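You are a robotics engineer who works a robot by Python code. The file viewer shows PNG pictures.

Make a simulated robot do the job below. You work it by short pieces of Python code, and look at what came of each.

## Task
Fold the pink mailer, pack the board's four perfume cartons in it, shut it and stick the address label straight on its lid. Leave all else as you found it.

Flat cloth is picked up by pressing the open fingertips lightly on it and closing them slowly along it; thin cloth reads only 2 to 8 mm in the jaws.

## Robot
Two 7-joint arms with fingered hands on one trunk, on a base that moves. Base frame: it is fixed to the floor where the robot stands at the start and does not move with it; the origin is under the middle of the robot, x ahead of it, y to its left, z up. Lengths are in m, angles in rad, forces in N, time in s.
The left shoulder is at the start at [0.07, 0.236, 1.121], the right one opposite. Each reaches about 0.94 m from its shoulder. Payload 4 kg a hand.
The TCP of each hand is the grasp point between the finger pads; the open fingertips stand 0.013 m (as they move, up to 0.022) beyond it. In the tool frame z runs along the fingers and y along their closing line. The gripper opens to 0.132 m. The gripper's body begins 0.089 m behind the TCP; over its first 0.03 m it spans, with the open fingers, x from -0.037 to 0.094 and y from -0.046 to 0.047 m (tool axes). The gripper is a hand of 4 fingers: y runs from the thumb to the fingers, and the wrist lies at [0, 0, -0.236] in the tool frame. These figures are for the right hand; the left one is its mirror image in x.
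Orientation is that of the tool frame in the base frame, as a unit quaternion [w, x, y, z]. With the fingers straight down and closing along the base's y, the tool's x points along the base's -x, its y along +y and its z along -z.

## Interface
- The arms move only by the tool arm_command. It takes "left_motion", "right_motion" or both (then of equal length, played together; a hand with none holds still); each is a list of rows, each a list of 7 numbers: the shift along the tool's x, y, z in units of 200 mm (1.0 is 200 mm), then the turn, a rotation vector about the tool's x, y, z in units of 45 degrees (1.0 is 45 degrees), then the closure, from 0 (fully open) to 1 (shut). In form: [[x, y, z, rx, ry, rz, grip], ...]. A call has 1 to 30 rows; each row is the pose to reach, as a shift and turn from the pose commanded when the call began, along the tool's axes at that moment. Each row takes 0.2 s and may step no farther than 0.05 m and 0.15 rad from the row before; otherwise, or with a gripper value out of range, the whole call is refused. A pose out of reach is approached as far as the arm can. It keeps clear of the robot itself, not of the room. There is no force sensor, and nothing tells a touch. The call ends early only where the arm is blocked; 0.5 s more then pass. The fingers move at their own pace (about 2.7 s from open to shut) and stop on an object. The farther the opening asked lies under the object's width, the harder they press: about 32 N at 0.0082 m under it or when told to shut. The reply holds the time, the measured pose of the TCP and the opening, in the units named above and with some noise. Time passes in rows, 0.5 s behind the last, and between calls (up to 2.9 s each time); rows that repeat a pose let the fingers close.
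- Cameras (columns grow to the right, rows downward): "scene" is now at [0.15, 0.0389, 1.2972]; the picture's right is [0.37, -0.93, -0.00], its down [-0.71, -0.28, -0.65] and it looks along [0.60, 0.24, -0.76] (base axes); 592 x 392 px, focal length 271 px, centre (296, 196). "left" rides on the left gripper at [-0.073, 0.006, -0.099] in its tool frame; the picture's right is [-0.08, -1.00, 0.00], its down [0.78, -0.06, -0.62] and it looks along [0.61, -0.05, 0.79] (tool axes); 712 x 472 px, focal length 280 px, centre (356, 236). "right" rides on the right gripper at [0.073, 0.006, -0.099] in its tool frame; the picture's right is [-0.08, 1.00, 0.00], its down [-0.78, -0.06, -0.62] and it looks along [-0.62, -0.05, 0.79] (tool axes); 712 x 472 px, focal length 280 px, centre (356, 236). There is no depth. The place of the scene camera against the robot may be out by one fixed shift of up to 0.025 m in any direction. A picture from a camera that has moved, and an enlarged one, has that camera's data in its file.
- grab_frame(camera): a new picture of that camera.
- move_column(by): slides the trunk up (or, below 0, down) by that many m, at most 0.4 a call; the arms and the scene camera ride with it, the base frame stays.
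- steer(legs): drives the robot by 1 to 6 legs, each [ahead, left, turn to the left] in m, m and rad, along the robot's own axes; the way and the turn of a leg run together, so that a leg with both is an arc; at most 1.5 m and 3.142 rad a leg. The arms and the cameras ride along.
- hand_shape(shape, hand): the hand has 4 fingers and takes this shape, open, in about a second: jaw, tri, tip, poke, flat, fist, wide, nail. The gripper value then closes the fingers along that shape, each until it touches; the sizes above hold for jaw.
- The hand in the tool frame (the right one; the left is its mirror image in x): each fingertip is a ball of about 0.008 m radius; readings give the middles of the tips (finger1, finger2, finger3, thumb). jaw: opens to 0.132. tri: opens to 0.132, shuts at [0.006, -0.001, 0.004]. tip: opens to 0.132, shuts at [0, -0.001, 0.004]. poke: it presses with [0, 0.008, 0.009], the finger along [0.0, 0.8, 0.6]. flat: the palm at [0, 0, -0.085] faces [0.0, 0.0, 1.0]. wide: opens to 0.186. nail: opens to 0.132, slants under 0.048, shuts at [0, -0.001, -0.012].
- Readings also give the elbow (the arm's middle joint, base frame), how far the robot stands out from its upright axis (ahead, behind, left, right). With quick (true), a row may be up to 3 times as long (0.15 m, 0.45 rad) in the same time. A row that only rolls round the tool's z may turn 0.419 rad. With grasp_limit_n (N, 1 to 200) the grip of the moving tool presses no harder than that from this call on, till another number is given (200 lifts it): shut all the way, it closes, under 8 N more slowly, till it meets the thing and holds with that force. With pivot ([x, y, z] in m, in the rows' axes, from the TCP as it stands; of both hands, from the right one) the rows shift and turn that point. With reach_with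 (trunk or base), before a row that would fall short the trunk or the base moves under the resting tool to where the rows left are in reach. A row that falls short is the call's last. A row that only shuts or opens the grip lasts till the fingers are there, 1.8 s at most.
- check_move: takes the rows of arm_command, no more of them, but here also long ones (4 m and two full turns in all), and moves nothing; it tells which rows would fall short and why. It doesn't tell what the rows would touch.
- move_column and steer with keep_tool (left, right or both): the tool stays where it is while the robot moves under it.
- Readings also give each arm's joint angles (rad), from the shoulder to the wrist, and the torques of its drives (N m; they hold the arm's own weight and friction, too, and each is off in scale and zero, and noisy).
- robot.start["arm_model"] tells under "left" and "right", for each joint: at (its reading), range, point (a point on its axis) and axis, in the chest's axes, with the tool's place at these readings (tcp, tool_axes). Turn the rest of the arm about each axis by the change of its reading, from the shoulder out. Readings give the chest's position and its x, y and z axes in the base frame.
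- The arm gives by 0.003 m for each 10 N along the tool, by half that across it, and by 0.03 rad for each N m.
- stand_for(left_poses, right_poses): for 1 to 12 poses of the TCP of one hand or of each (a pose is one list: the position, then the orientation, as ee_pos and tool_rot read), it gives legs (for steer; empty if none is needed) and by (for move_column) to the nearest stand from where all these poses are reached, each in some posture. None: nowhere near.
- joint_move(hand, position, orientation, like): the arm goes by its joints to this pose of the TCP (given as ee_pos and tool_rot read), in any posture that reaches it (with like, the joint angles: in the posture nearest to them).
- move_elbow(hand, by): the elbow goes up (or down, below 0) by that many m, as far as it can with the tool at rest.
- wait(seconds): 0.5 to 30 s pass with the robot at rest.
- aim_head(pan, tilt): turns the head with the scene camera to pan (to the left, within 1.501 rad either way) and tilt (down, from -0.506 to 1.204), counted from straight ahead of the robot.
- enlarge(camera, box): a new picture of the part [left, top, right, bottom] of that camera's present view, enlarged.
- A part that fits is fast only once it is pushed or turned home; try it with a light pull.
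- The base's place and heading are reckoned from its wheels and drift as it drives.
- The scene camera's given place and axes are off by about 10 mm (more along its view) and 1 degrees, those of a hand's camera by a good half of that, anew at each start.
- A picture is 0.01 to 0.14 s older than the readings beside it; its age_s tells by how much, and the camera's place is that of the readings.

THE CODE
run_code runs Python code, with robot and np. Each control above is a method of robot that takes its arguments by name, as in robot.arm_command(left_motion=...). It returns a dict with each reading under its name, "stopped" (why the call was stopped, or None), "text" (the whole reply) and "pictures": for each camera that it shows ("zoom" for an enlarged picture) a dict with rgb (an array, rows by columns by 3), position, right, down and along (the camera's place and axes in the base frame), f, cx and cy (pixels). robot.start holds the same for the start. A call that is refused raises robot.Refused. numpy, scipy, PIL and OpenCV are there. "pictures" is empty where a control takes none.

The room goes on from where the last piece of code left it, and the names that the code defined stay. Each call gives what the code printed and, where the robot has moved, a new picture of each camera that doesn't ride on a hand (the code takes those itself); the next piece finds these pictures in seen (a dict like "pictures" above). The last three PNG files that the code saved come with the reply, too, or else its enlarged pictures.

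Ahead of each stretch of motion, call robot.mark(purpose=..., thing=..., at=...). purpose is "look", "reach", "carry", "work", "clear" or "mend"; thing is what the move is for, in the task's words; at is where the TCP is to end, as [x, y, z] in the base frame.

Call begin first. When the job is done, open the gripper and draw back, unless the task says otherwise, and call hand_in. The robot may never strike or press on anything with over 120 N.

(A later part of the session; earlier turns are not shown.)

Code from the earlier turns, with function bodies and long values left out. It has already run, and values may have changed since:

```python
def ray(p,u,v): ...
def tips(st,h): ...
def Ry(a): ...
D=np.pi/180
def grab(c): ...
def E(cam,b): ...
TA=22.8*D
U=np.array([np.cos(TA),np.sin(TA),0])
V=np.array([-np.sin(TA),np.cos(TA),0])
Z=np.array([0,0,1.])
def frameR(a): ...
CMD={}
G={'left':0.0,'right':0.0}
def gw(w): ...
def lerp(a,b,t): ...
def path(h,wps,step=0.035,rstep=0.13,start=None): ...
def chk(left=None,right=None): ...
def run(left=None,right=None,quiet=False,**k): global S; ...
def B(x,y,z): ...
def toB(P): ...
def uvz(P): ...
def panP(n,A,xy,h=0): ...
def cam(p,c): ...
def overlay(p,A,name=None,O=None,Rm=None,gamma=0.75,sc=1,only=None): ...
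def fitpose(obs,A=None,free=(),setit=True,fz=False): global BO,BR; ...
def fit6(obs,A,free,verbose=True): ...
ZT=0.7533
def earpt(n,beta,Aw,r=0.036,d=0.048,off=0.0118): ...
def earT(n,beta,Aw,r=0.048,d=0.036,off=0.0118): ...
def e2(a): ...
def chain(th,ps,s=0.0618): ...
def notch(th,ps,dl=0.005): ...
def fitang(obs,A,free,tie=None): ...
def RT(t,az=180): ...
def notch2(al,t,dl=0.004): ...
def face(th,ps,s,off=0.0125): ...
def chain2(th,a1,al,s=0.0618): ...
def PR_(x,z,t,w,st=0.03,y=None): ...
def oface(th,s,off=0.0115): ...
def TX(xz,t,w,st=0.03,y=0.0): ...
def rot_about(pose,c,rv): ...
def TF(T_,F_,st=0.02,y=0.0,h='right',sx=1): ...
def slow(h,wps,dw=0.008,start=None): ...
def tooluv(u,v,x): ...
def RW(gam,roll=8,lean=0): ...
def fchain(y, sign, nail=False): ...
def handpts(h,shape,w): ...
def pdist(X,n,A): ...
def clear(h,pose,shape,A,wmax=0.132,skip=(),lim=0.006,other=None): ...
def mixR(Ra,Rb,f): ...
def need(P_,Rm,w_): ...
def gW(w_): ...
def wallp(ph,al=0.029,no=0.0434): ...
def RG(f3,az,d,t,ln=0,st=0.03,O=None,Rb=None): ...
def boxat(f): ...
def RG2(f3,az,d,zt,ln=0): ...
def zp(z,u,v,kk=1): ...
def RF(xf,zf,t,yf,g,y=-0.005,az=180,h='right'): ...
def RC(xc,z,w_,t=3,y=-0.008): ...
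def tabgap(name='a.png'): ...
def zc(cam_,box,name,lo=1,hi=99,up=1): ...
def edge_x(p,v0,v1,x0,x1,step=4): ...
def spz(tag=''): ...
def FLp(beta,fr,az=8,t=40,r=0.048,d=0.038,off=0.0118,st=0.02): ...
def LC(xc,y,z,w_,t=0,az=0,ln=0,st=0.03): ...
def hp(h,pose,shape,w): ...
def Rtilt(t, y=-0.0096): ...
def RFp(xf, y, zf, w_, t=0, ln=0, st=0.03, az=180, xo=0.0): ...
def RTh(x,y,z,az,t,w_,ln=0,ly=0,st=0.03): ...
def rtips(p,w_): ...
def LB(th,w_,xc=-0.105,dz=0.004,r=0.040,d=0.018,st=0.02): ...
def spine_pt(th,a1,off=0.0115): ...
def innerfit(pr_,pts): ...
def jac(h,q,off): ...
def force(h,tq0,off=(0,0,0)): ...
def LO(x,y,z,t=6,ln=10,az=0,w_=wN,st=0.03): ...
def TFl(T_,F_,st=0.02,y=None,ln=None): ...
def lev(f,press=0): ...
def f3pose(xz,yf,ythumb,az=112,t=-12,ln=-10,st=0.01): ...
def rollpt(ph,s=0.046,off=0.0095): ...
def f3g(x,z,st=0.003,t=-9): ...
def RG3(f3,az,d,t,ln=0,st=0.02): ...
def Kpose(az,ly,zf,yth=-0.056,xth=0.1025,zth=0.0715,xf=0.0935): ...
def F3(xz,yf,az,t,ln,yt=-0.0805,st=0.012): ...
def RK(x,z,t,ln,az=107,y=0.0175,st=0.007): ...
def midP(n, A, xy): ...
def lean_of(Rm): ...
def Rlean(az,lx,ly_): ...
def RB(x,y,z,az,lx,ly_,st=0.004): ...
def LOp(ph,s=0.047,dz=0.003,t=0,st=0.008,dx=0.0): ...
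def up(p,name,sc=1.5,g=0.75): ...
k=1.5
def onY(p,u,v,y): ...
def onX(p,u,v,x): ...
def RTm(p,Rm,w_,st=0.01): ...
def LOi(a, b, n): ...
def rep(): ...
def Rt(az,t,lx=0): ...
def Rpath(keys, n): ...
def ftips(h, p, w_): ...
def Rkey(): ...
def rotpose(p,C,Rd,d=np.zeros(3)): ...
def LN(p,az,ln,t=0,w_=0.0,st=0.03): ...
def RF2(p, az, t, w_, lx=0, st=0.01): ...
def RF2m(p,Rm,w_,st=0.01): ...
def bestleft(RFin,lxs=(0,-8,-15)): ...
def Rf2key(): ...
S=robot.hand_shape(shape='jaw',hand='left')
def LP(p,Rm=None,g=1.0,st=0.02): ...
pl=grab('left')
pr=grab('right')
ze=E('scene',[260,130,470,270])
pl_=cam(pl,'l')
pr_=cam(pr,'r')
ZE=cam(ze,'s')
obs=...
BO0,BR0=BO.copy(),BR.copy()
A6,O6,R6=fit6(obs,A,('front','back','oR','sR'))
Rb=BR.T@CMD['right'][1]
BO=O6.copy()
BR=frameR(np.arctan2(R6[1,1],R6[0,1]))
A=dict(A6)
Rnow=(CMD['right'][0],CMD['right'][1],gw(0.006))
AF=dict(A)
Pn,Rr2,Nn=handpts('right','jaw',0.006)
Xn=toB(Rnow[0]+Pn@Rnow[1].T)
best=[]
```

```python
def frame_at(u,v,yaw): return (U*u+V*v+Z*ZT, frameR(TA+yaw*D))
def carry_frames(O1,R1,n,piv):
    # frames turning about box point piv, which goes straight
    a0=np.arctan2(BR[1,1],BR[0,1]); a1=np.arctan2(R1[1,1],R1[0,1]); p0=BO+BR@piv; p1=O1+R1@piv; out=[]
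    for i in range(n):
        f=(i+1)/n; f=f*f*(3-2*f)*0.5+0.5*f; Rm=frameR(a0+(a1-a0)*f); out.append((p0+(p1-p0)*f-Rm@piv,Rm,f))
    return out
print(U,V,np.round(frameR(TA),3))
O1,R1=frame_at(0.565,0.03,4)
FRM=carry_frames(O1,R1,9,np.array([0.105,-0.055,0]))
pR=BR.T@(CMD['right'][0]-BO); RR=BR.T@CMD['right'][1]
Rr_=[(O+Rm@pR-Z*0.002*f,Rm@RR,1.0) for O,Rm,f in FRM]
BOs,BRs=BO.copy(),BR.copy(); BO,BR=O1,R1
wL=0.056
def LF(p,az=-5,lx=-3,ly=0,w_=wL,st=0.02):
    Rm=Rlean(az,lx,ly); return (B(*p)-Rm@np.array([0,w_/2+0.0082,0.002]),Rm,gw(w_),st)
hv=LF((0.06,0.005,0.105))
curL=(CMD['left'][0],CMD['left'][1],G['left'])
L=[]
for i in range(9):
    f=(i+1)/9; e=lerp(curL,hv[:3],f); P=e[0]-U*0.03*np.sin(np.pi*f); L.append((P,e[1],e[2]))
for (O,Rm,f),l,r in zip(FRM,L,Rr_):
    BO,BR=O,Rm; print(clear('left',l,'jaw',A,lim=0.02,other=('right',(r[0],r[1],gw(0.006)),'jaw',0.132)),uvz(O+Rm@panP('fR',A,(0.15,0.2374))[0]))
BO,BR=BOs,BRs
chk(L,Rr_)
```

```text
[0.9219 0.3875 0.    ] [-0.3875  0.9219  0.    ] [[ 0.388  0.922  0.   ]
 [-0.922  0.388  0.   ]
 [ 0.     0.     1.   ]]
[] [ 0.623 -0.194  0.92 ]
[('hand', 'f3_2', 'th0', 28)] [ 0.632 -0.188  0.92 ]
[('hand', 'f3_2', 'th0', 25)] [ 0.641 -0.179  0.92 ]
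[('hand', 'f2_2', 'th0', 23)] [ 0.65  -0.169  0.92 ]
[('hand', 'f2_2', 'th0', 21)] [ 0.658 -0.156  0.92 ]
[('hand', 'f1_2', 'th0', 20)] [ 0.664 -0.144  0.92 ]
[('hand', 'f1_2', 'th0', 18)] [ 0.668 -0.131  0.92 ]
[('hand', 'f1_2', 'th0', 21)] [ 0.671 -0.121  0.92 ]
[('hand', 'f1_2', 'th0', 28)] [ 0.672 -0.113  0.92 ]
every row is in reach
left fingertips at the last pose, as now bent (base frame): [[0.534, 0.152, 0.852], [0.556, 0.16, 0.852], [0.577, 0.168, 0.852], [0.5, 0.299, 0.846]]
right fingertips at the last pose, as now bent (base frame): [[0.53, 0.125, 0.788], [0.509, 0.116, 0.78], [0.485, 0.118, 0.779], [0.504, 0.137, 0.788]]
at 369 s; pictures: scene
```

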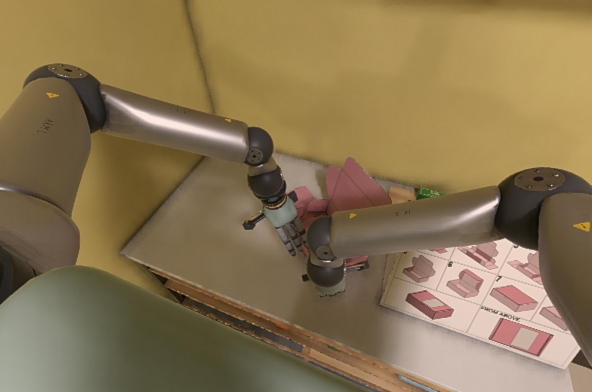

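```python
robot.mark(purpose='mend',thing='mailer: swing it back clear of the card',at=list(Rr_[-1][0]))
run(L,Rr_); BO,BR=O1,R1; rep(); print(S['right_fingertips'])
pl=grab('left'); pr=grab('right'); overlay(cam(pl,'l'),A,'a.png',sc=1.5); overlay(cam(pr,'r'),A,'b.png',sc=1.5)
```

```text
t 372.4 chest [0.1368, -0.076, 1.2979]
left box [ 0.0234 -0.0698  0.1005] err(box)mm [-0.2  0.7 -4.6] rot [-0.006  0.002 -0.002] w 0.0551 elb uvz [0.474 0.267 1.264]
   q [1.489, 0.559, -1.876, 1.789, -1.197, -0.129, 1.197] tq [18.56, 1.17, 8.61, 0.95, 0.13, 0.22, -0.06]
right box [ 0.1293 -0.057   0.034 ] err(box)mm [ 0.2 -1.   0.8] rot [ 0.004 -0.003 -0.004] w 0.0068 elb uvz [ 0.507 -0.385  1.25 ]
   q [1.485, 0.143, -2.218, 1.855, -0.684, -0.508, -1.4] tq [17.84, -1.18, 7.03, 2.69, 0.3, -0.25, 0.26]
L [[0.0583, -0.0172, 0.0967], [0.0594, 0.0055, 0.098], [0.0629, 0.0282, 0.0971], [-0.0128, 0.0116, 0.0946]]
R [[0.1173, -0.0361, 0.0352], [0.1179, -0.0589, 0.0269], [0.1033, -0.0794, 0.0275], [0.0952, -0.0538, 0.0354]]
FR (array([-1. , -1.5,  3.7]), array([-0.5, -0.2, -0.2,  0.4,  0. , -0.3, -0. ])) FL (array([-0.6,  0.3,  4.1]), array([ 0.7, -1.3, -0.5, -1.2, -0.1,  0.3,  0. ]))
[[0.023, 0.0038, 0.0021], [0.0001, 0.0117, 0.004], [-0.0232, 0.0024, 0.0016], [0.0002, -0.013, 0.0026]]
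at 372 s; pictures: scene, a.png, b.png
```

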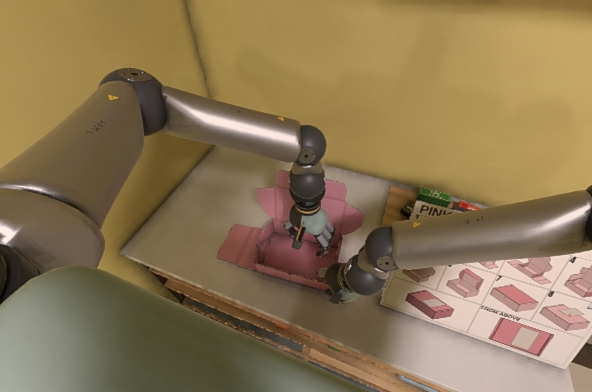

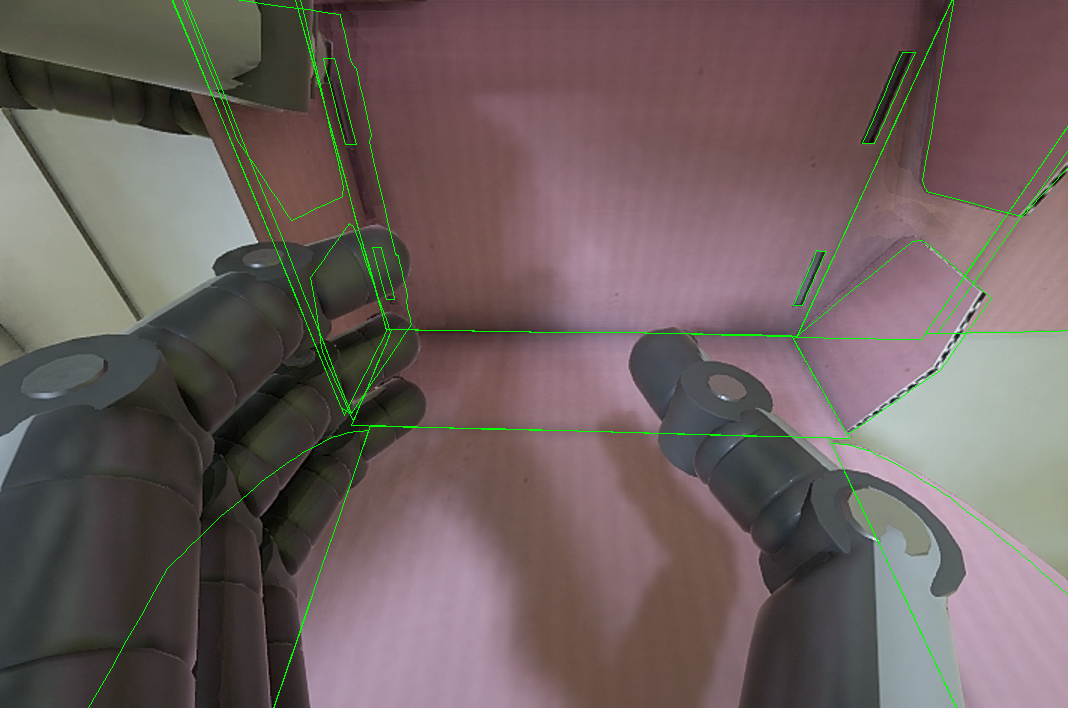

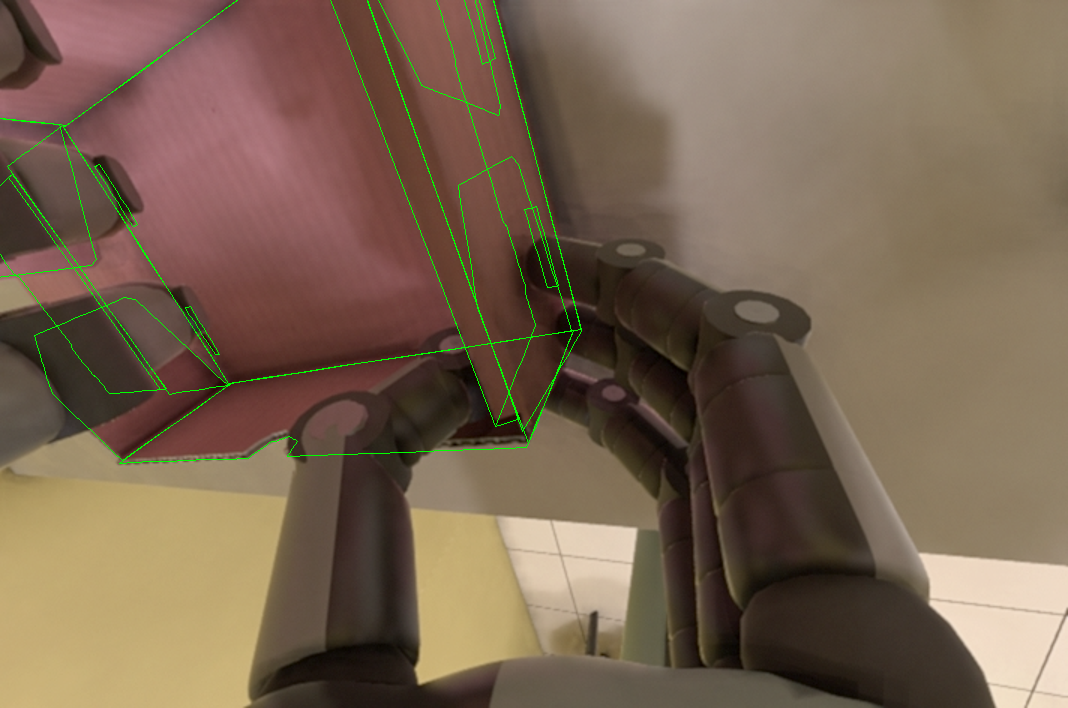

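```python
zl=E('left',[110,0,300,160]); up(zl,'a.png',1.5,0.55); zl2=E('left',[195,15,275,115]); up(zl2,'b.png',1.5,0.5)
ze=E('scene',[290,200,380,300]); up(ze,'c.png',1.8,0.6)
```

```text
at 372 s; pictures: a.png, b.png, c.png
```

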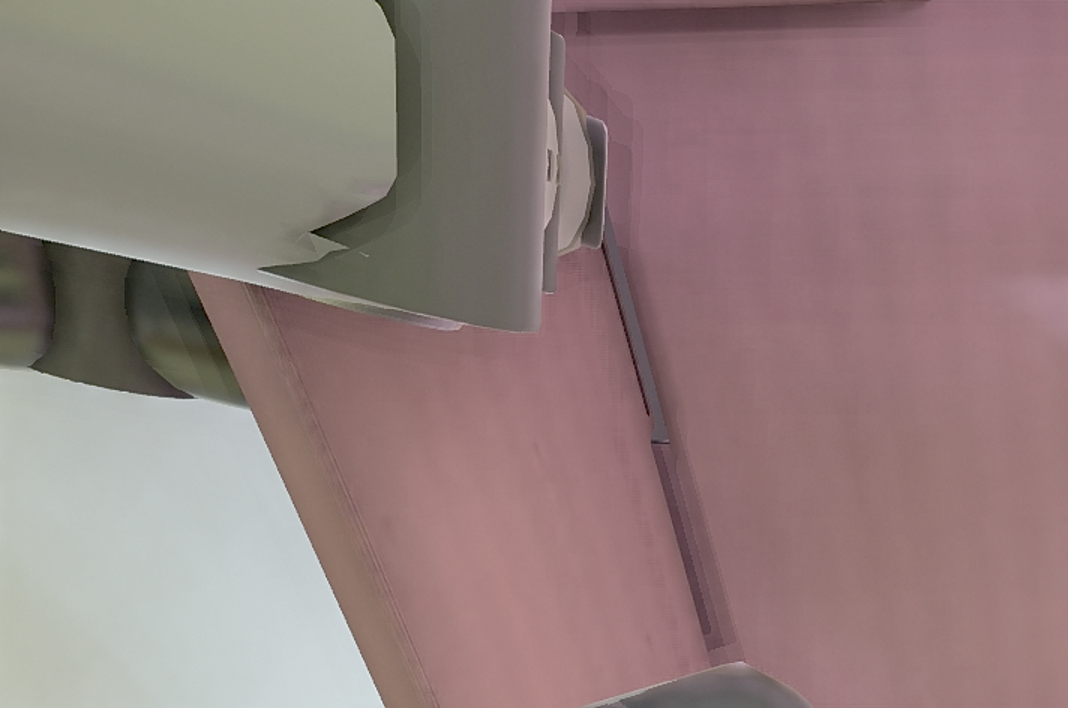

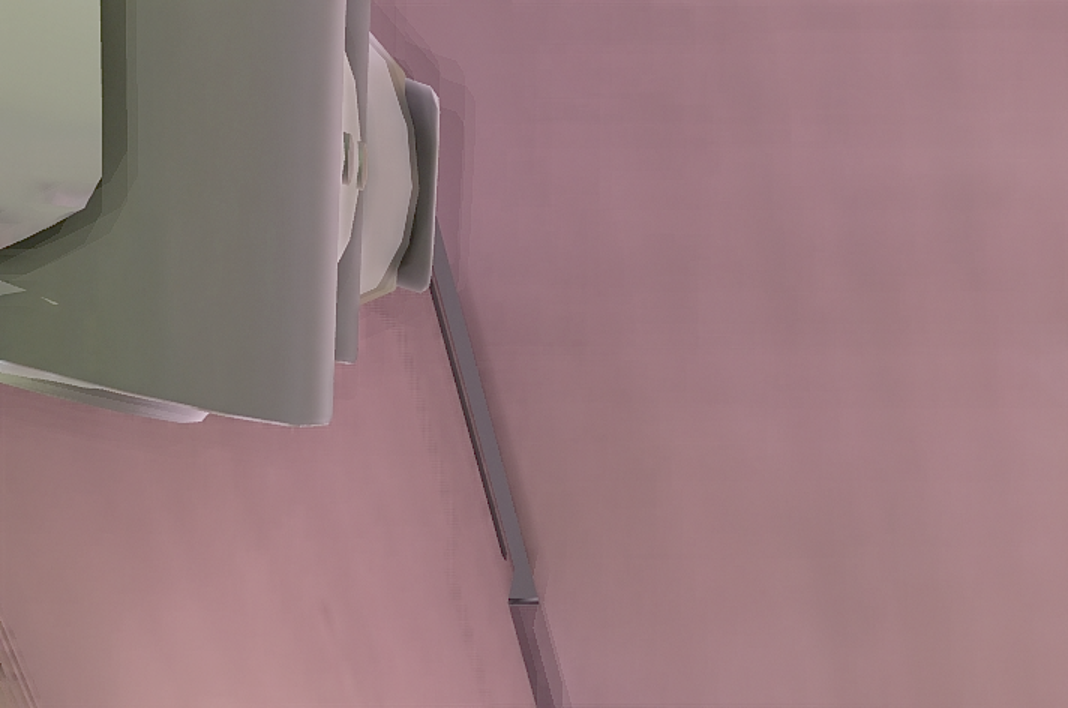

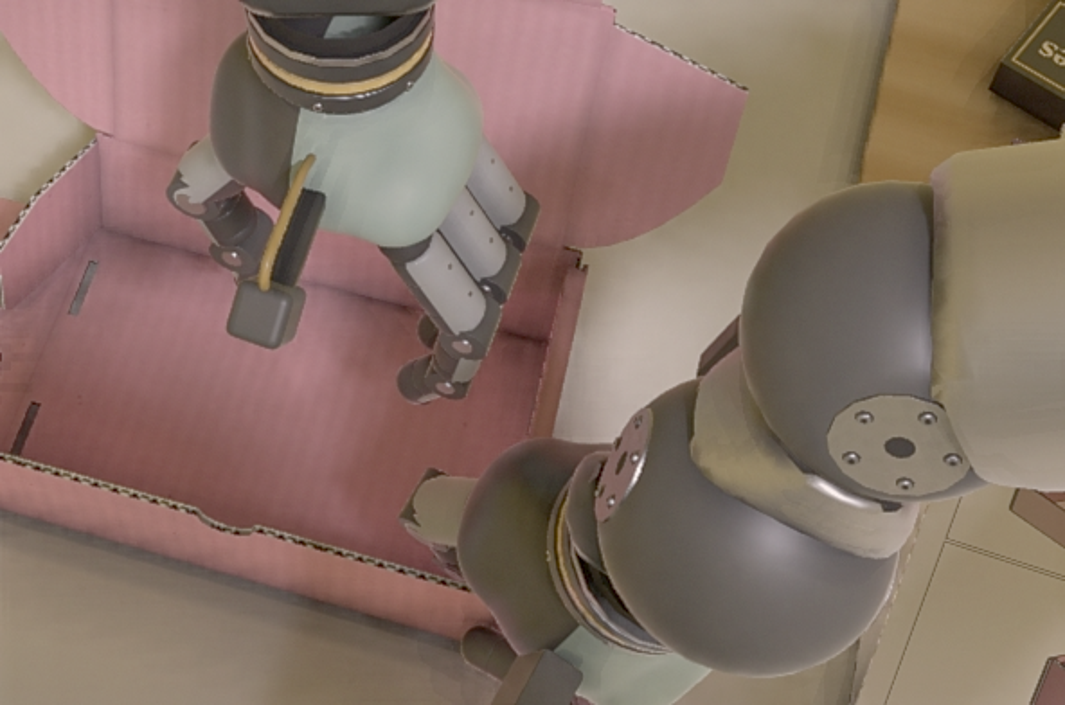

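```python
ZL=cam(zl,'l'); pl_=cam(pl,'l'); pr_=cam(pr,'r')
def onZ(p,u,v,z):
    o,d=ray(p,u,v); o=toB(o); d=BR.T@d; t=(z-o[2])/d[2]; return np.round(o+t*d,4)
print('cam',toB(ZL['position']))
for z in (0.062,0.066):
    print(z,'ridge',onZ(ZL,252/k,285/k,z),onZ(ZL,424/k,700/k,z),'outer',onZ(ZL,188/k,272/k,z),onZ(ZL,380/k,700/k,z))
print('slot inner edge',onZ(ZL,669/k,441/k,0),'foot',onZ(ZL,650/k,441/k,0.003),onZ(ZL,708/k,660/k,0.003))
print('left slots',onZ(pl_,868/k,143/k,0),onZ(pl_,908/k,52/k,0),onZ(pl_,800/k,305/k,0))
# ridge seen by the right camera, crossed with the left camera's plane
def plane_of(p,a,b):
    o,d1=ray(p,*a); o,d2=ray(p,*b); n=BR.T@np.cross(d1,d2); return n/np.linalg.norm(n),toB(o)
def cross_at(P1,P2,y):
    M=np.array([[P1[0][0],P1[0][2]],[P2[0][0],P2[0][2]]]); b=[P[0]@P[1]-P[0][1]*y for P in (P1,P2)]; return np.round(np.linalg.solve(M,b),4)
zr=E('right',[200,0,400,300]); up(zr,'a.png',1.5,0.55)
```

```text
cam [ 0.0188 -0.0593  0.1824]
0.062 ridge [ 0.1061 -0.0459  0.062 ] [ 0.1061 -0.0086  0.062 ] outer [ 0.1113 -0.0468  0.062 ] [ 0.1109 -0.0086  0.062 ]
0.066 ridge [ 0.1032 -0.0463  0.066 ] [ 0.1032 -0.0103  0.066 ] outer [ 0.1082 -0.0473  0.066 ] [ 0.1078 -0.0103  0.066 ]
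slot inner edge [ 0.1009 -0.0202  0.    ] foot [ 0.1022 -0.0208  0.003 ] [0.1021 0.0096 0.003 ]
left slots [-0.101  -0.0222  0.    ] [-0.1011 -0.0506  0.    ] [-0.1023  0.0501  0.    ]
at 372 s; pictures: a.png
```

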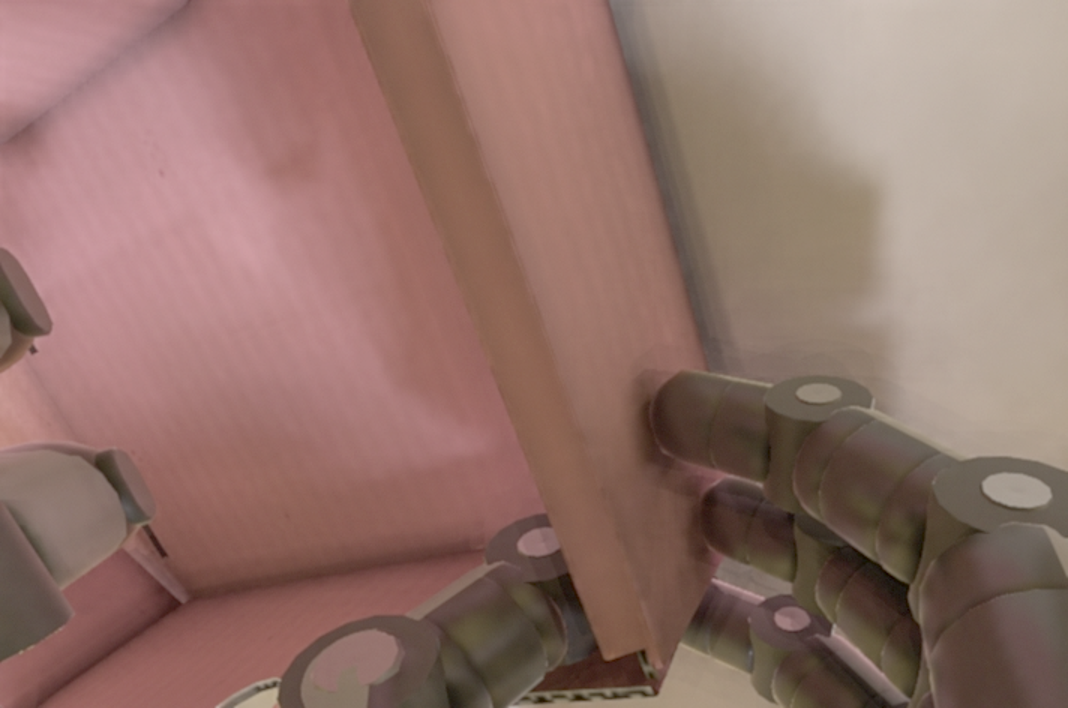

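```python
ZR=cam(zr,'r')
Pl=plane_of(ZL,(252/k,285/k),(424/k,700/k)); Pr_=plane_of(ZR,(356/k,25/k),(605/k,657/k))
Pl2=plane_of(ZL,(188/k,272/k),(380/k,700/k)); Pr2=plane_of(ZR,(428/k,10/k),(643/k,648/k))
for y in (-0.04,-0.01,0.02): print(y,'ridge',cross_at(Pl,Pr_,y),'outer',cross_at(Pl2,Pr2,y))
print(np.round(S['left_fingertips'],4)); print(np.round(fchain(wL/2+0.0082,1),4))
Rnow=(CMD['right'][0],CMD['right'][1],gw(0.006))
for az in (0,-4):
  for y in (0.008,0.016):
    print(az,y,clear('left',LF((0.104,y,0.068),az,-3),'jaw',A,skip=('sR','iR','oR','eBR','eFR'),lim=0.02,other=('right',Rnow,'jaw',0.132)))
```

```text
-0.04 ridge [0.1024 0.067 ] outer [0.1088 0.0651]
-0.01 ridge [0.1023 0.0673] outer [0.109  0.0645]
0.02 ridge [0.1022 0.0675] outer [0.1091 0.0639]
[[-0.0228  0.036   0.0055]
 [-0.0001  0.0351  0.0042]
 [ 0.0228  0.0365  0.0051]
 [-0.0005 -0.0374  0.0041]]
[[ 0.02   -0.09  ]
 [ 0.0482 -0.0455]
 [ 0.0416 -0.0145]
 [ 0.0362  0.0048]]
0 0.008 [('hand', 'cam', 'palm', 13)]
0 0.016 [('hand', 'cam', 'palm', 13)]
-4 0.008 [('hand', 'cam', 'palm', 18)]
-4 0.016 [('hand', 'cam', 'palm', 18)]
at 372 s; pictures: none, as the robot has not moved
```

```python
tqL1=S['left_joint torques']
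L=path('left',[LF((0.095,0.013,0.090),-1.5,-2,st=0.02),LF((0.1018,0.014,0.082),-1.5,-2,st=0.01),LF((0.1018,0.014,0.073),-1.5,-2,st=0.005)])
robot.mark(purpose='work',thing='right double wall: press its tabs into the slots',at=list(L[-1][0]))
run(L,None); rep(); print(force('left',tqL1,(0,0.037,0.005))); print(np.round(S['left_fingertips'],4))
pl=grab('left'); up(pl,'a.png',1.5,0.6); zr=E('right',[200,0,400,300]); up(zr,'b.png',1.5,0.55)
```

```text
t 374.1 chest [0.1371, -0.077, 1.2953]
left box [0.0688 0.0162 0.0755] err(box)mm [3.2 1.2 1.8] rot [ 0.003 -0.011 -0.002] w 0.0549 elb uvz [0.491 0.224 1.244]
   q [1.443, 0.422, -1.888, 1.66, -1.164, -0.14, 1.272] tq [13.82, 0.88, 5.0, 0.31, 0.25, -0.1, 0.0]
right box [ 0.1085 -0.0572  0.0323] err(box)mm [ 0.  -0.6 -0.9] rot [ 0.001 -0.004 -0.006] w 0.0052 elb uvz [ 0.507 -0.388  1.248]
   q [1.487, 0.145, -2.218, 1.854, -0.684, -0.506, -1.401] tq [17.98, -1.8, 8.93, 3.18, 0.99, 0.07, 0.23]
L [[0.1037, -0.0083, 0.0723], [0.1037, 0.0152, 0.0719], [0.1035, 0.0387, 0.0724], [0.0316, 0.0168, 0.0697]]
R [[0.1179, -0.0358, 0.0335], [0.1175, -0.0582, 0.0243], [0.102, -0.0778, 0.027], [0.0966, -0.0541, 0.0332]]
FR (array([-3. , -2.4,  5.6]), array([-0.5,  0.3,  0.2,  0.1, -0. , -0.1, -0. ])) FL (array([ 1.2,  1.6, -9.1]), array([ 0.9, -1.2, -0.6, -1.1, -0. ,  0.3,  0. ]))
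(array([  2.1,   1.2, -13.2]), array([ 0.2,  0.1, -0.2,  0.1,  0. , -0. ,  0. ]))
[[-0.0235  0.0354  0.0047]
 [ 0.      0.0347  0.0052]
 [ 0.0235  0.0339  0.0048]
 [-0.0005 -0.0374  0.0041]]
at 374 s; pictures: scene, a.png, b.png
```

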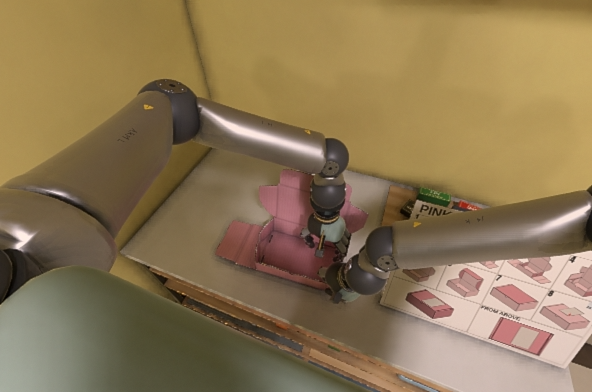

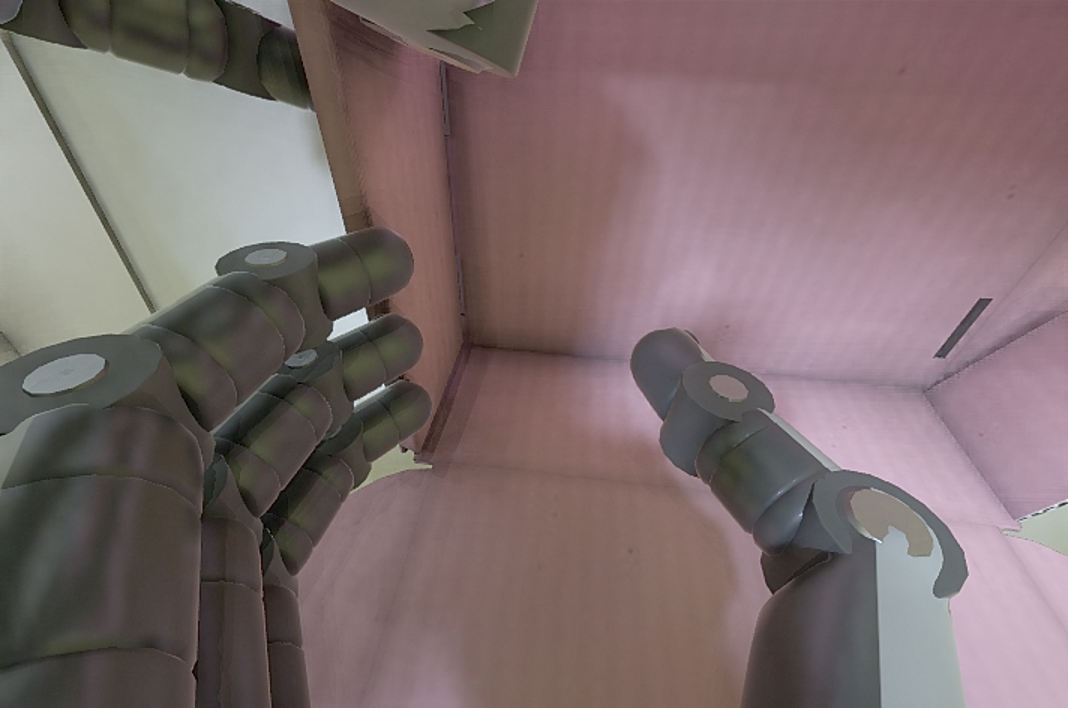

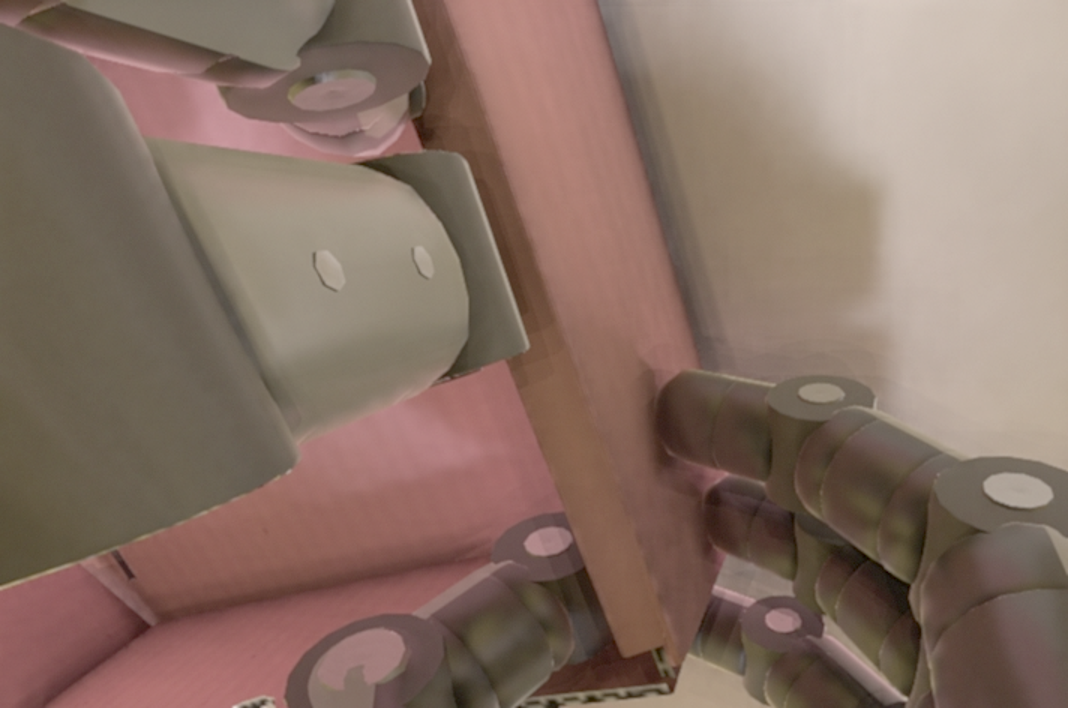

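```python
z0=E('left',[255,30,355,235]); up(z0,'a.png',1.5,0.5)
L=path('left',[LF((0.1005,0.014,0.058),-1.5,-2,st=0.004)])
run(L,None); rep(); print(force('left',tqL1,(0,0.037,0.005))); print(np.round(S['left_fingertips'],4))
z1=E('left',[255,30,355,235]); up(z1,'b.png',1.5,0.5); zr=E('right',[200,0,400,300]); up(zr,'c.png',1.5,0.55)
```

```text
t 375.3 chest [0.1389, -0.0768, 1.2966]
left box [0.0635 0.0164 0.056 ] err(box)mm [-0.7  1.4 -2.7] rot [ 0.    -0.004  0.002] w 0.0562 elb uvz [0.49  0.224 1.235]
   q [1.414, 0.417, -1.904, 1.632, -1.141, -0.159, 1.25] tq [15.96, 0.1, 7.56, 1.32, 0.63, 0.26, -0.11]
right box [ 0.1099 -0.0575  0.0327] err(box)mm [ 1.5 -0.8 -0.5] rot [-0.001 -0.001 -0.011] w 0.0047 elb uvz [ 0.51  -0.39   1.248]
   q [1.485, 0.147, -2.217, 1.857, -0.682, -0.508, -1.396] tq [18.04, -2.1, 8.92, 2.96, 1.36, -0.07, -0.07]
L [[0.0987, -0.0085, 0.0526], [0.1005, 0.0154, 0.0509], [0.1012, 0.0387, 0.0514], [0.0263, 0.0168, 0.0504]]
R [[0.1224, -0.0366, 0.0316], [0.1189, -0.0585, 0.0247], [0.1019, -0.0781, 0.0274], [0.0998, -0.0548, 0.0329]]
FR (array([-4.7, -1.8,  4.1]), array([-0.2,  0.5, -0.1,  0. ,  0.1, -0.2, -0.3])) FL (array([ 2. ,  0.3, -2.2]), array([ 0.7, -1.2, -0.4, -1. , -0.1,  0.2, -0. ]))
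(array([ 2.6, -0.1, -6.3]), array([-0. ,  0. , -0. ,  0.2,  0. , -0.1, -0. ]))
[[-0.0241  0.0356  0.0048]
 [-0.0001  0.0368  0.0066]
 [ 0.0232  0.0369  0.0061]
 [-0.0005 -0.0374  0.0041]]
at 375 s; pictures: scene, a.png, b.png, c.png
```

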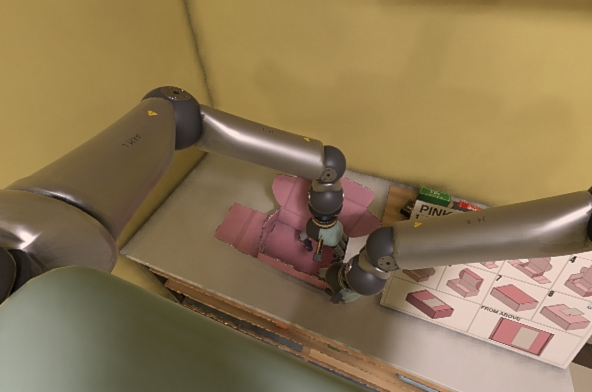

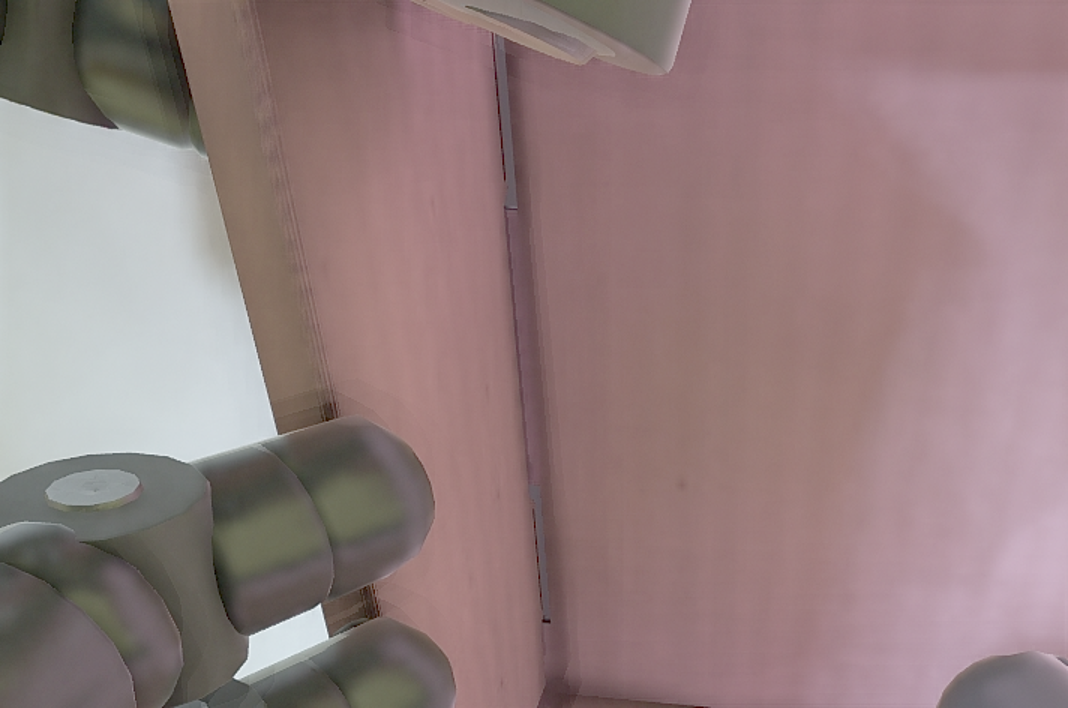

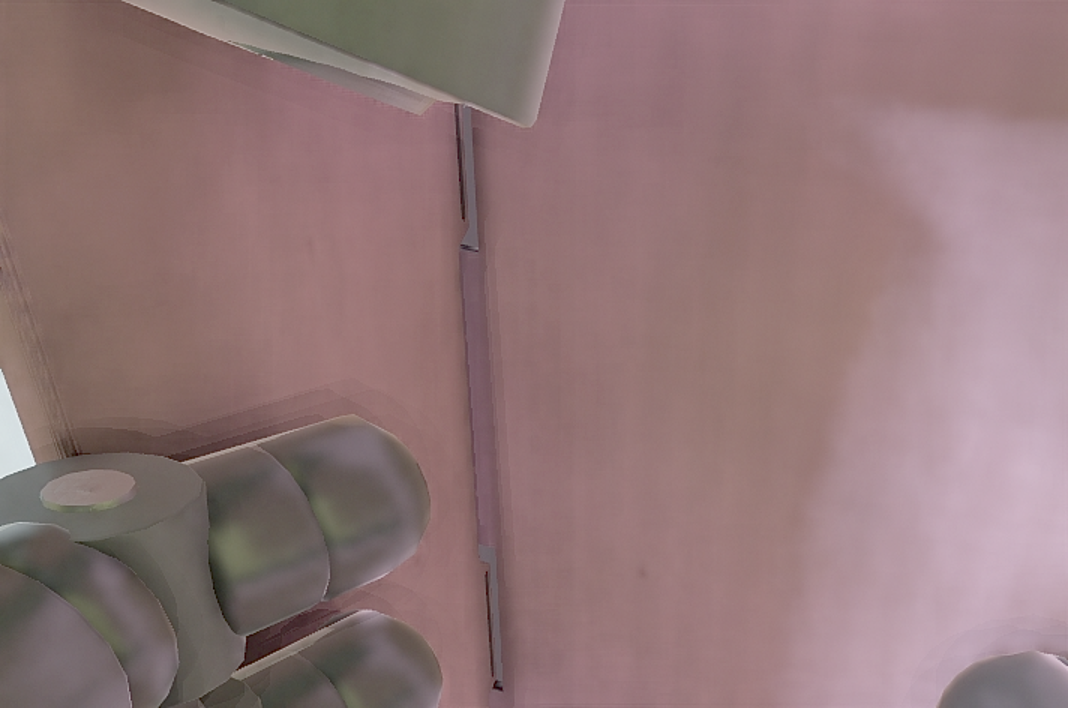

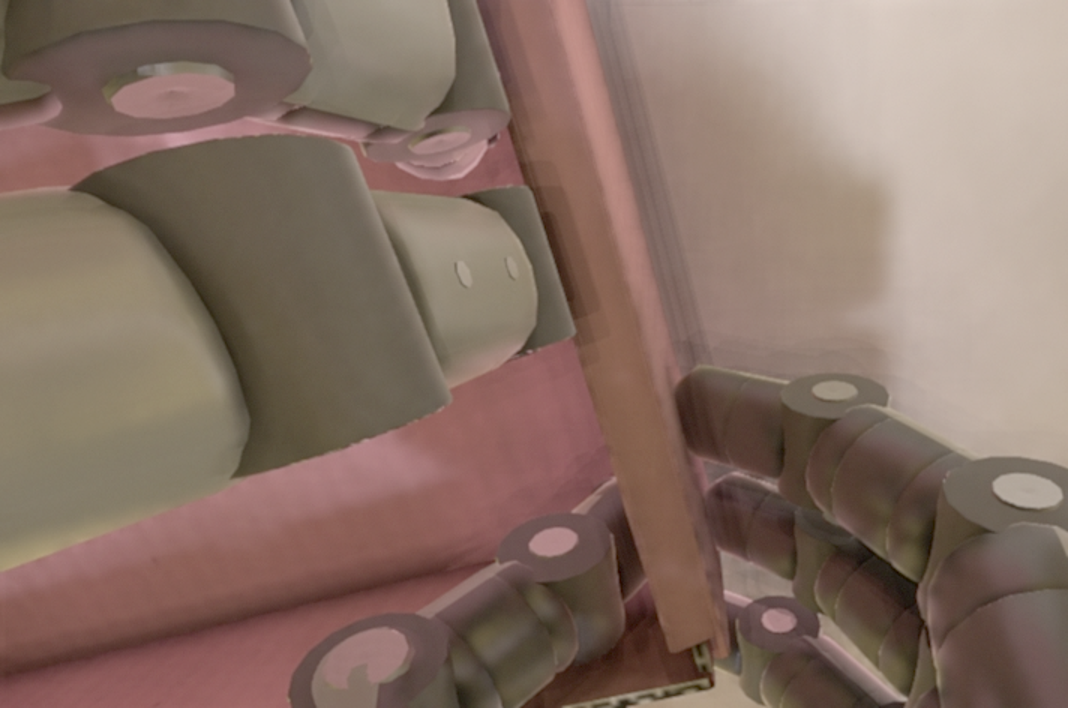

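```python
L=path('left',[LF((0.092,0.014,0.070),-1.5,-2,st=0.012),LF((0.094,0.014,0.090),-1.5,-2,st=0.012)])
Rc=(CMD['right'][0].copy(),CMD['right'][1].copy(),1.0); T=tips(S,'right'); Cp=(T[1]+T[3])/2
n=len(L)+2
Rr_=[rotpose(Rc,Cp,BR@Ry(-a*D)@BR.T,np.array([0,0,-0.0015*a/7])) for a in np.r_[0,np.linspace(0,7,n)[1:]]]
print(lean_of(Rr_[-1][1]),clear('left',LF((0.1025,0.014,0.066),-1.5,-2),'jaw',A,skip=('sR','iR','oR','eBR','eFR'),lim=0.02,other=('right',(Rr_[-1][0],Rr_[-1][1],gw(0.006)),'jaw',0.132)))
for az in (-6,-10): print(az,clear('left',LF((0.1025,0.014,0.066),az,-3),'jaw',A,skip=('sR','iR','oR','eBR','eFR'),lim=0.02,other=('right',(Rr_[-1][0],Rr_[-1][1],gw(0.006)),'jaw',0.132)))
```

```text
[  7.4 -14.7] [('hand', 'cam', 'palm', -2)]
-6 [('hand', 'cam', 'palm', 6)]
-10 [('hand', 'cam', 'palm', 11)]
at 375 s; pictures: none, as the robot has not moved
```

```python
Rr_=[rotpose(Rc,Cp,BR@Ry(-a*D)@BR.T,np.array([0,0,-0.0015*a/5])) for a in np.r_[0,np.linspace(0,5,n)[1:]]]
RN=(Rr_[-1][0],Rr_[-1][1],gw(0.006))
for az,lx,ly,y in ((-2,-2,0,0.014),(-2,-2,0,0.022),(-3,-2,3,0.014),(-3,-6,0,0.018),(-4,-4,0,0.02),(-2,-10,0,0.018)):
    print(az,lx,ly,y,clear('left',LF((0.1025,y,0.066),az,lx,ly),'jaw',A,skip=('sR','iR','oR','eBR','eFR'),lim=0.02,other=('right',RN,'jaw',0.132)))
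```

```text
-2 -2 0 0.014 [('hand', 'cam', 'palm', 3)]
-2 -2 0 0.022 [('lid', 'block', 18), ('tuck', 'block', 17), ('hand', 'cam', 'palm', 5)]
-3 -2 3 0.014 [('lid', 'block', 17), ('tuck', 'block', 17), ('hand', 'cam', 'palm', 6)]
-3 -6 0 0.018 [('tuck', 'block', 20), ('hand', 'cam', 'palm', 13)]
-4 -4 0 0.02 [('lid', 'block', 18), ('tuck', 'block', 18), ('hand', 'cam', 'palm', 11)]
-2 -10 0 0.018 [('lid', 'block', 20), ('tuck', 'block', 20), ('hand', 'cam', 'palm', 17)]
at 375 s; pictures: none, as the robot has not moved
```

```python
L=path('left',[LF((0.092,0.015,0.070),-2,-3,st=0.012),LF((0.096,0.020,0.088),-3,-5,st=0.008)])
robot.mark(purpose='mend',thing='mailer: lay it flat again',at=list(L[-1][0]))
run(L,Rr_); rep(); tqL1=S['left_joint torques']; print(S['right_fingertips'])
pl=grab('left'); pr=grab('right'); overlay(cam(pl,'l'),dict(A,sR=67,iR=112,oR=90),'a.png',sc=1.5); overlay(cam(pr,'r'),dict(A,sR=67,iR=112,oR=90),'b.png',sc=1.5)
```

```text
t 376.9 chest [0.1387, -0.0764, 1.2966]
left box [0.0602 0.0234 0.0815] err(box)mm [ 0.4  1.5 -5.3] rot [-0.002  0.011 -0.002] w 0.0566 elb uvz [0.485 0.239 1.25 ]
   q [1.452, 0.468, -1.874, 1.676, -1.154, -0.12, 1.213] tq [19.73, 1.12, 8.87, 0.75, 0.12, 0.31, -0.1]
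right box [ 0.1067 -0.056   0.0326] err(box)mm [-1.3  0.7  1. ] rot [-0.001 -0.005 -0.004] w 0.0046 elb uvz [ 0.509 -0.36   1.253]
   q [1.494, 0.066, -2.199, 1.815, -0.812, -0.482, -1.319] tq [16.89, -0.12, 5.97, 1.77, 0.0, -0.16, 0.2]
L [[0.0947, -0.0026, 0.0794], [0.0963, 0.022, 0.0791], [0.0981, 0.0445, 0.0797], [0.0233, 0.025, 0.0746]]
R [[0.1158, -0.0352, 0.035], [0.1165, -0.057, 0.0255], [0.1004, -0.0774, 0.0261], [0.0955, -0.0532, 0.0329]]
FR (array([-1.3, -0.5, -0.5]), array([-0.4,  0.5, -0. ,  0.2,  0. , -0.2, -0.1])) FL (array([-1.2,  0.2,  6.1]), array([ 1. , -1.5, -0.7, -1.5, -0. ,  0.4, -0. ]))
[[0.0224, 0.0036, 0.0015], [0.0001, 0.011, 0.0051], [-0.0232, 0.0, 0.0018], [-0.0003, -0.0114, 0.0021]]
at 377 s; pictures: scene, a.png, b.png
```

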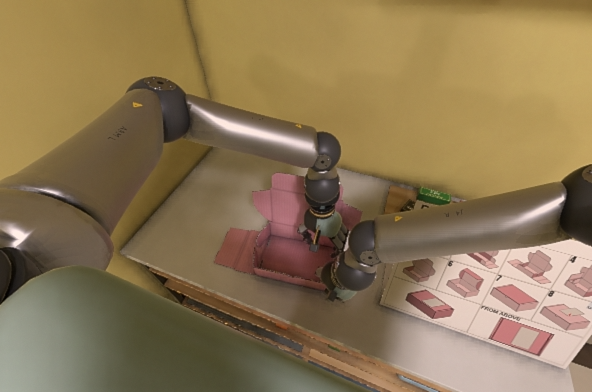

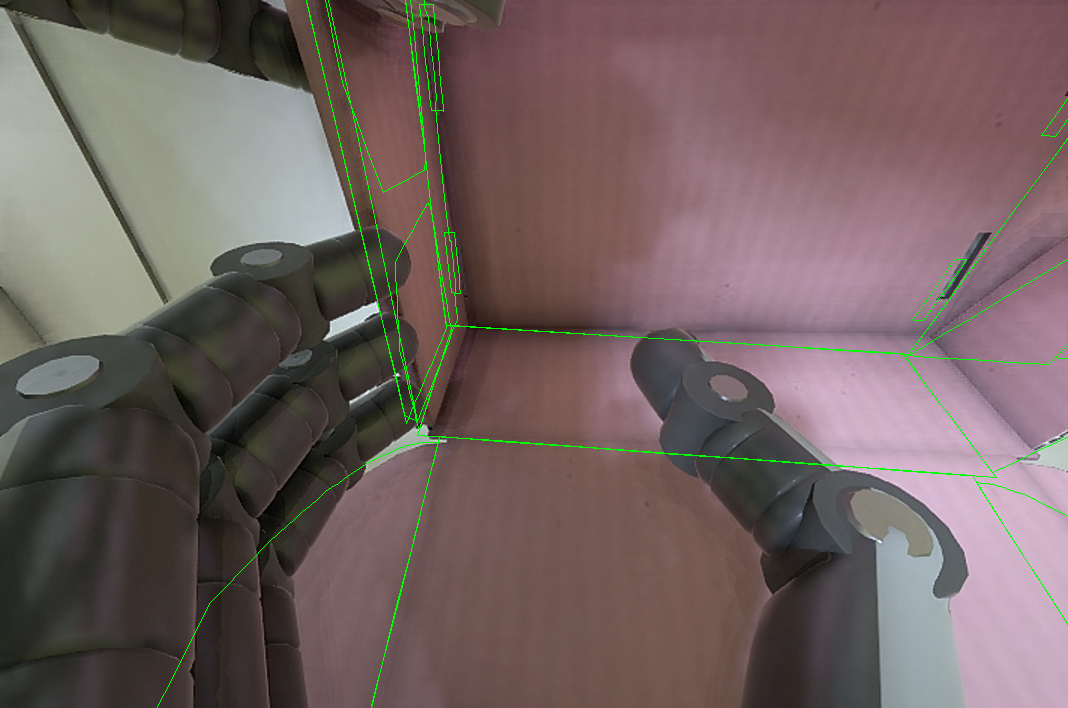

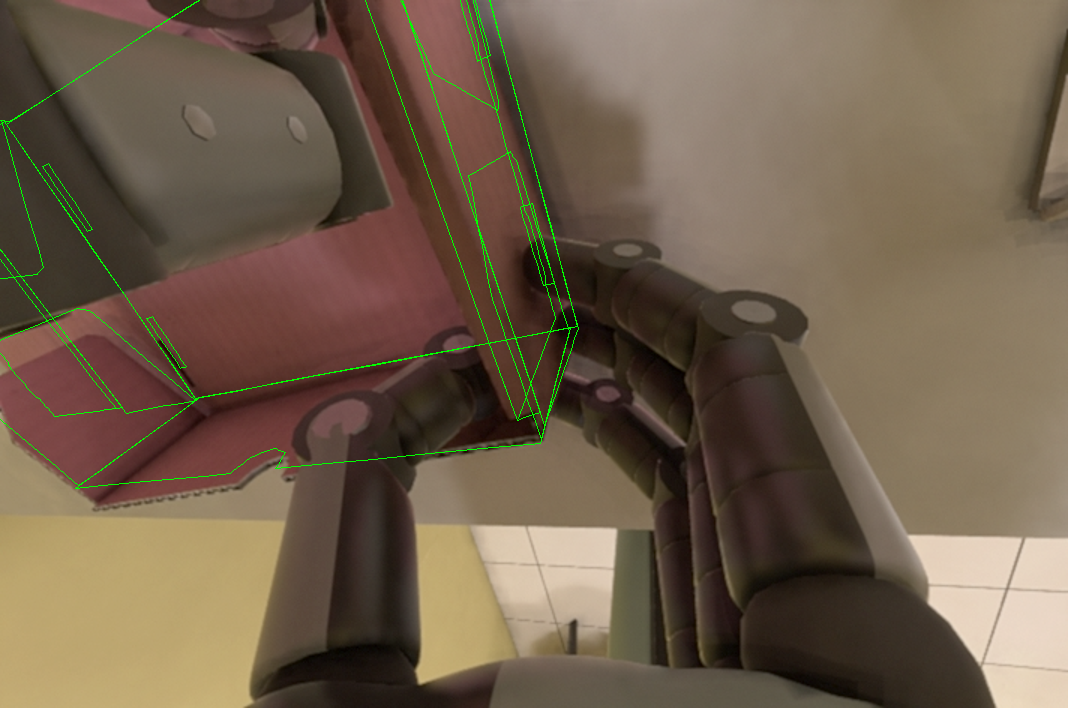

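```python
pl_=cam(pl,'l'); pr_=cam(pr,'r')
obs=[(('base',(-0.1015,0.0505)),pl_,943/k,298/k),(('base',(-0.1015,0.0225)),pl_,984/k,234/k),(('back',(-0.103,0.131)),pl_,1037/k,457/k),(('base',(0.1003,0.0505)),pl_,465/k,296/k),
 ('wFR',pr_,541/k,440/k),('wFL',pr_,94/k,508/k),('nL',pr_,238/k,487/k),('nR',pr_,287/k,479/k),(('base',(-0.1015,-0.0505)),pr_,196/k,392/k)][:-1]
A=fitpose(obs,dict(A,sR=67,iR=112,oR=90),free=('front','back'),setit=True)
_=fit6(obs,A,('front','back'))
zl=E('left',[170,0,330,210]); up(zl,'a.png',1.5,0.55); zr=E('right',[200,0,400,300]); up(zr,'b.png',1.5,0.5); rep()
```

```text
pose uvz [0.559 0.032 0.753] yaw rel table 6.9 shift(box) [-1.9 -5.5  0. ] {'front': 84.2, 'back': 84.6} res mm [0.8 1.  0.4 2.  1.7 1.  1.3 0.2]
shift mm [ 1.  -0.2  1.3] rot deg [-0.2 -0.6  0.3] {'front': 84.8, 'back': 84.0} res [0.2 0.5 0.4 0.5 1.4 0.8 0.4 1.1]
L [[0.0967, -0.0021, 0.0793], [0.0995, 0.0224, 0.0791], [0.1024, 0.0448, 0.0797], [0.0267, 0.0291, 0.0745]]
R [[0.116, -0.0357, 0.035], [0.1156, -0.0575, 0.0254], [0.0985, -0.0771, 0.0261], [0.0948, -0.0527, 0.0329]]
FR (array([-1.3, -0.4, -0.5]), array([-0.4,  0.5, -0. ,  0.2,  0. , -0.2, -0.1])) FL (array([-1.2,  0.3,  6.1]), array([ 1. , -1.5, -0.7, -1.5, -0. ,  0.4, -0. ]))
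at 377 s; pictures: a.png, b.png
```

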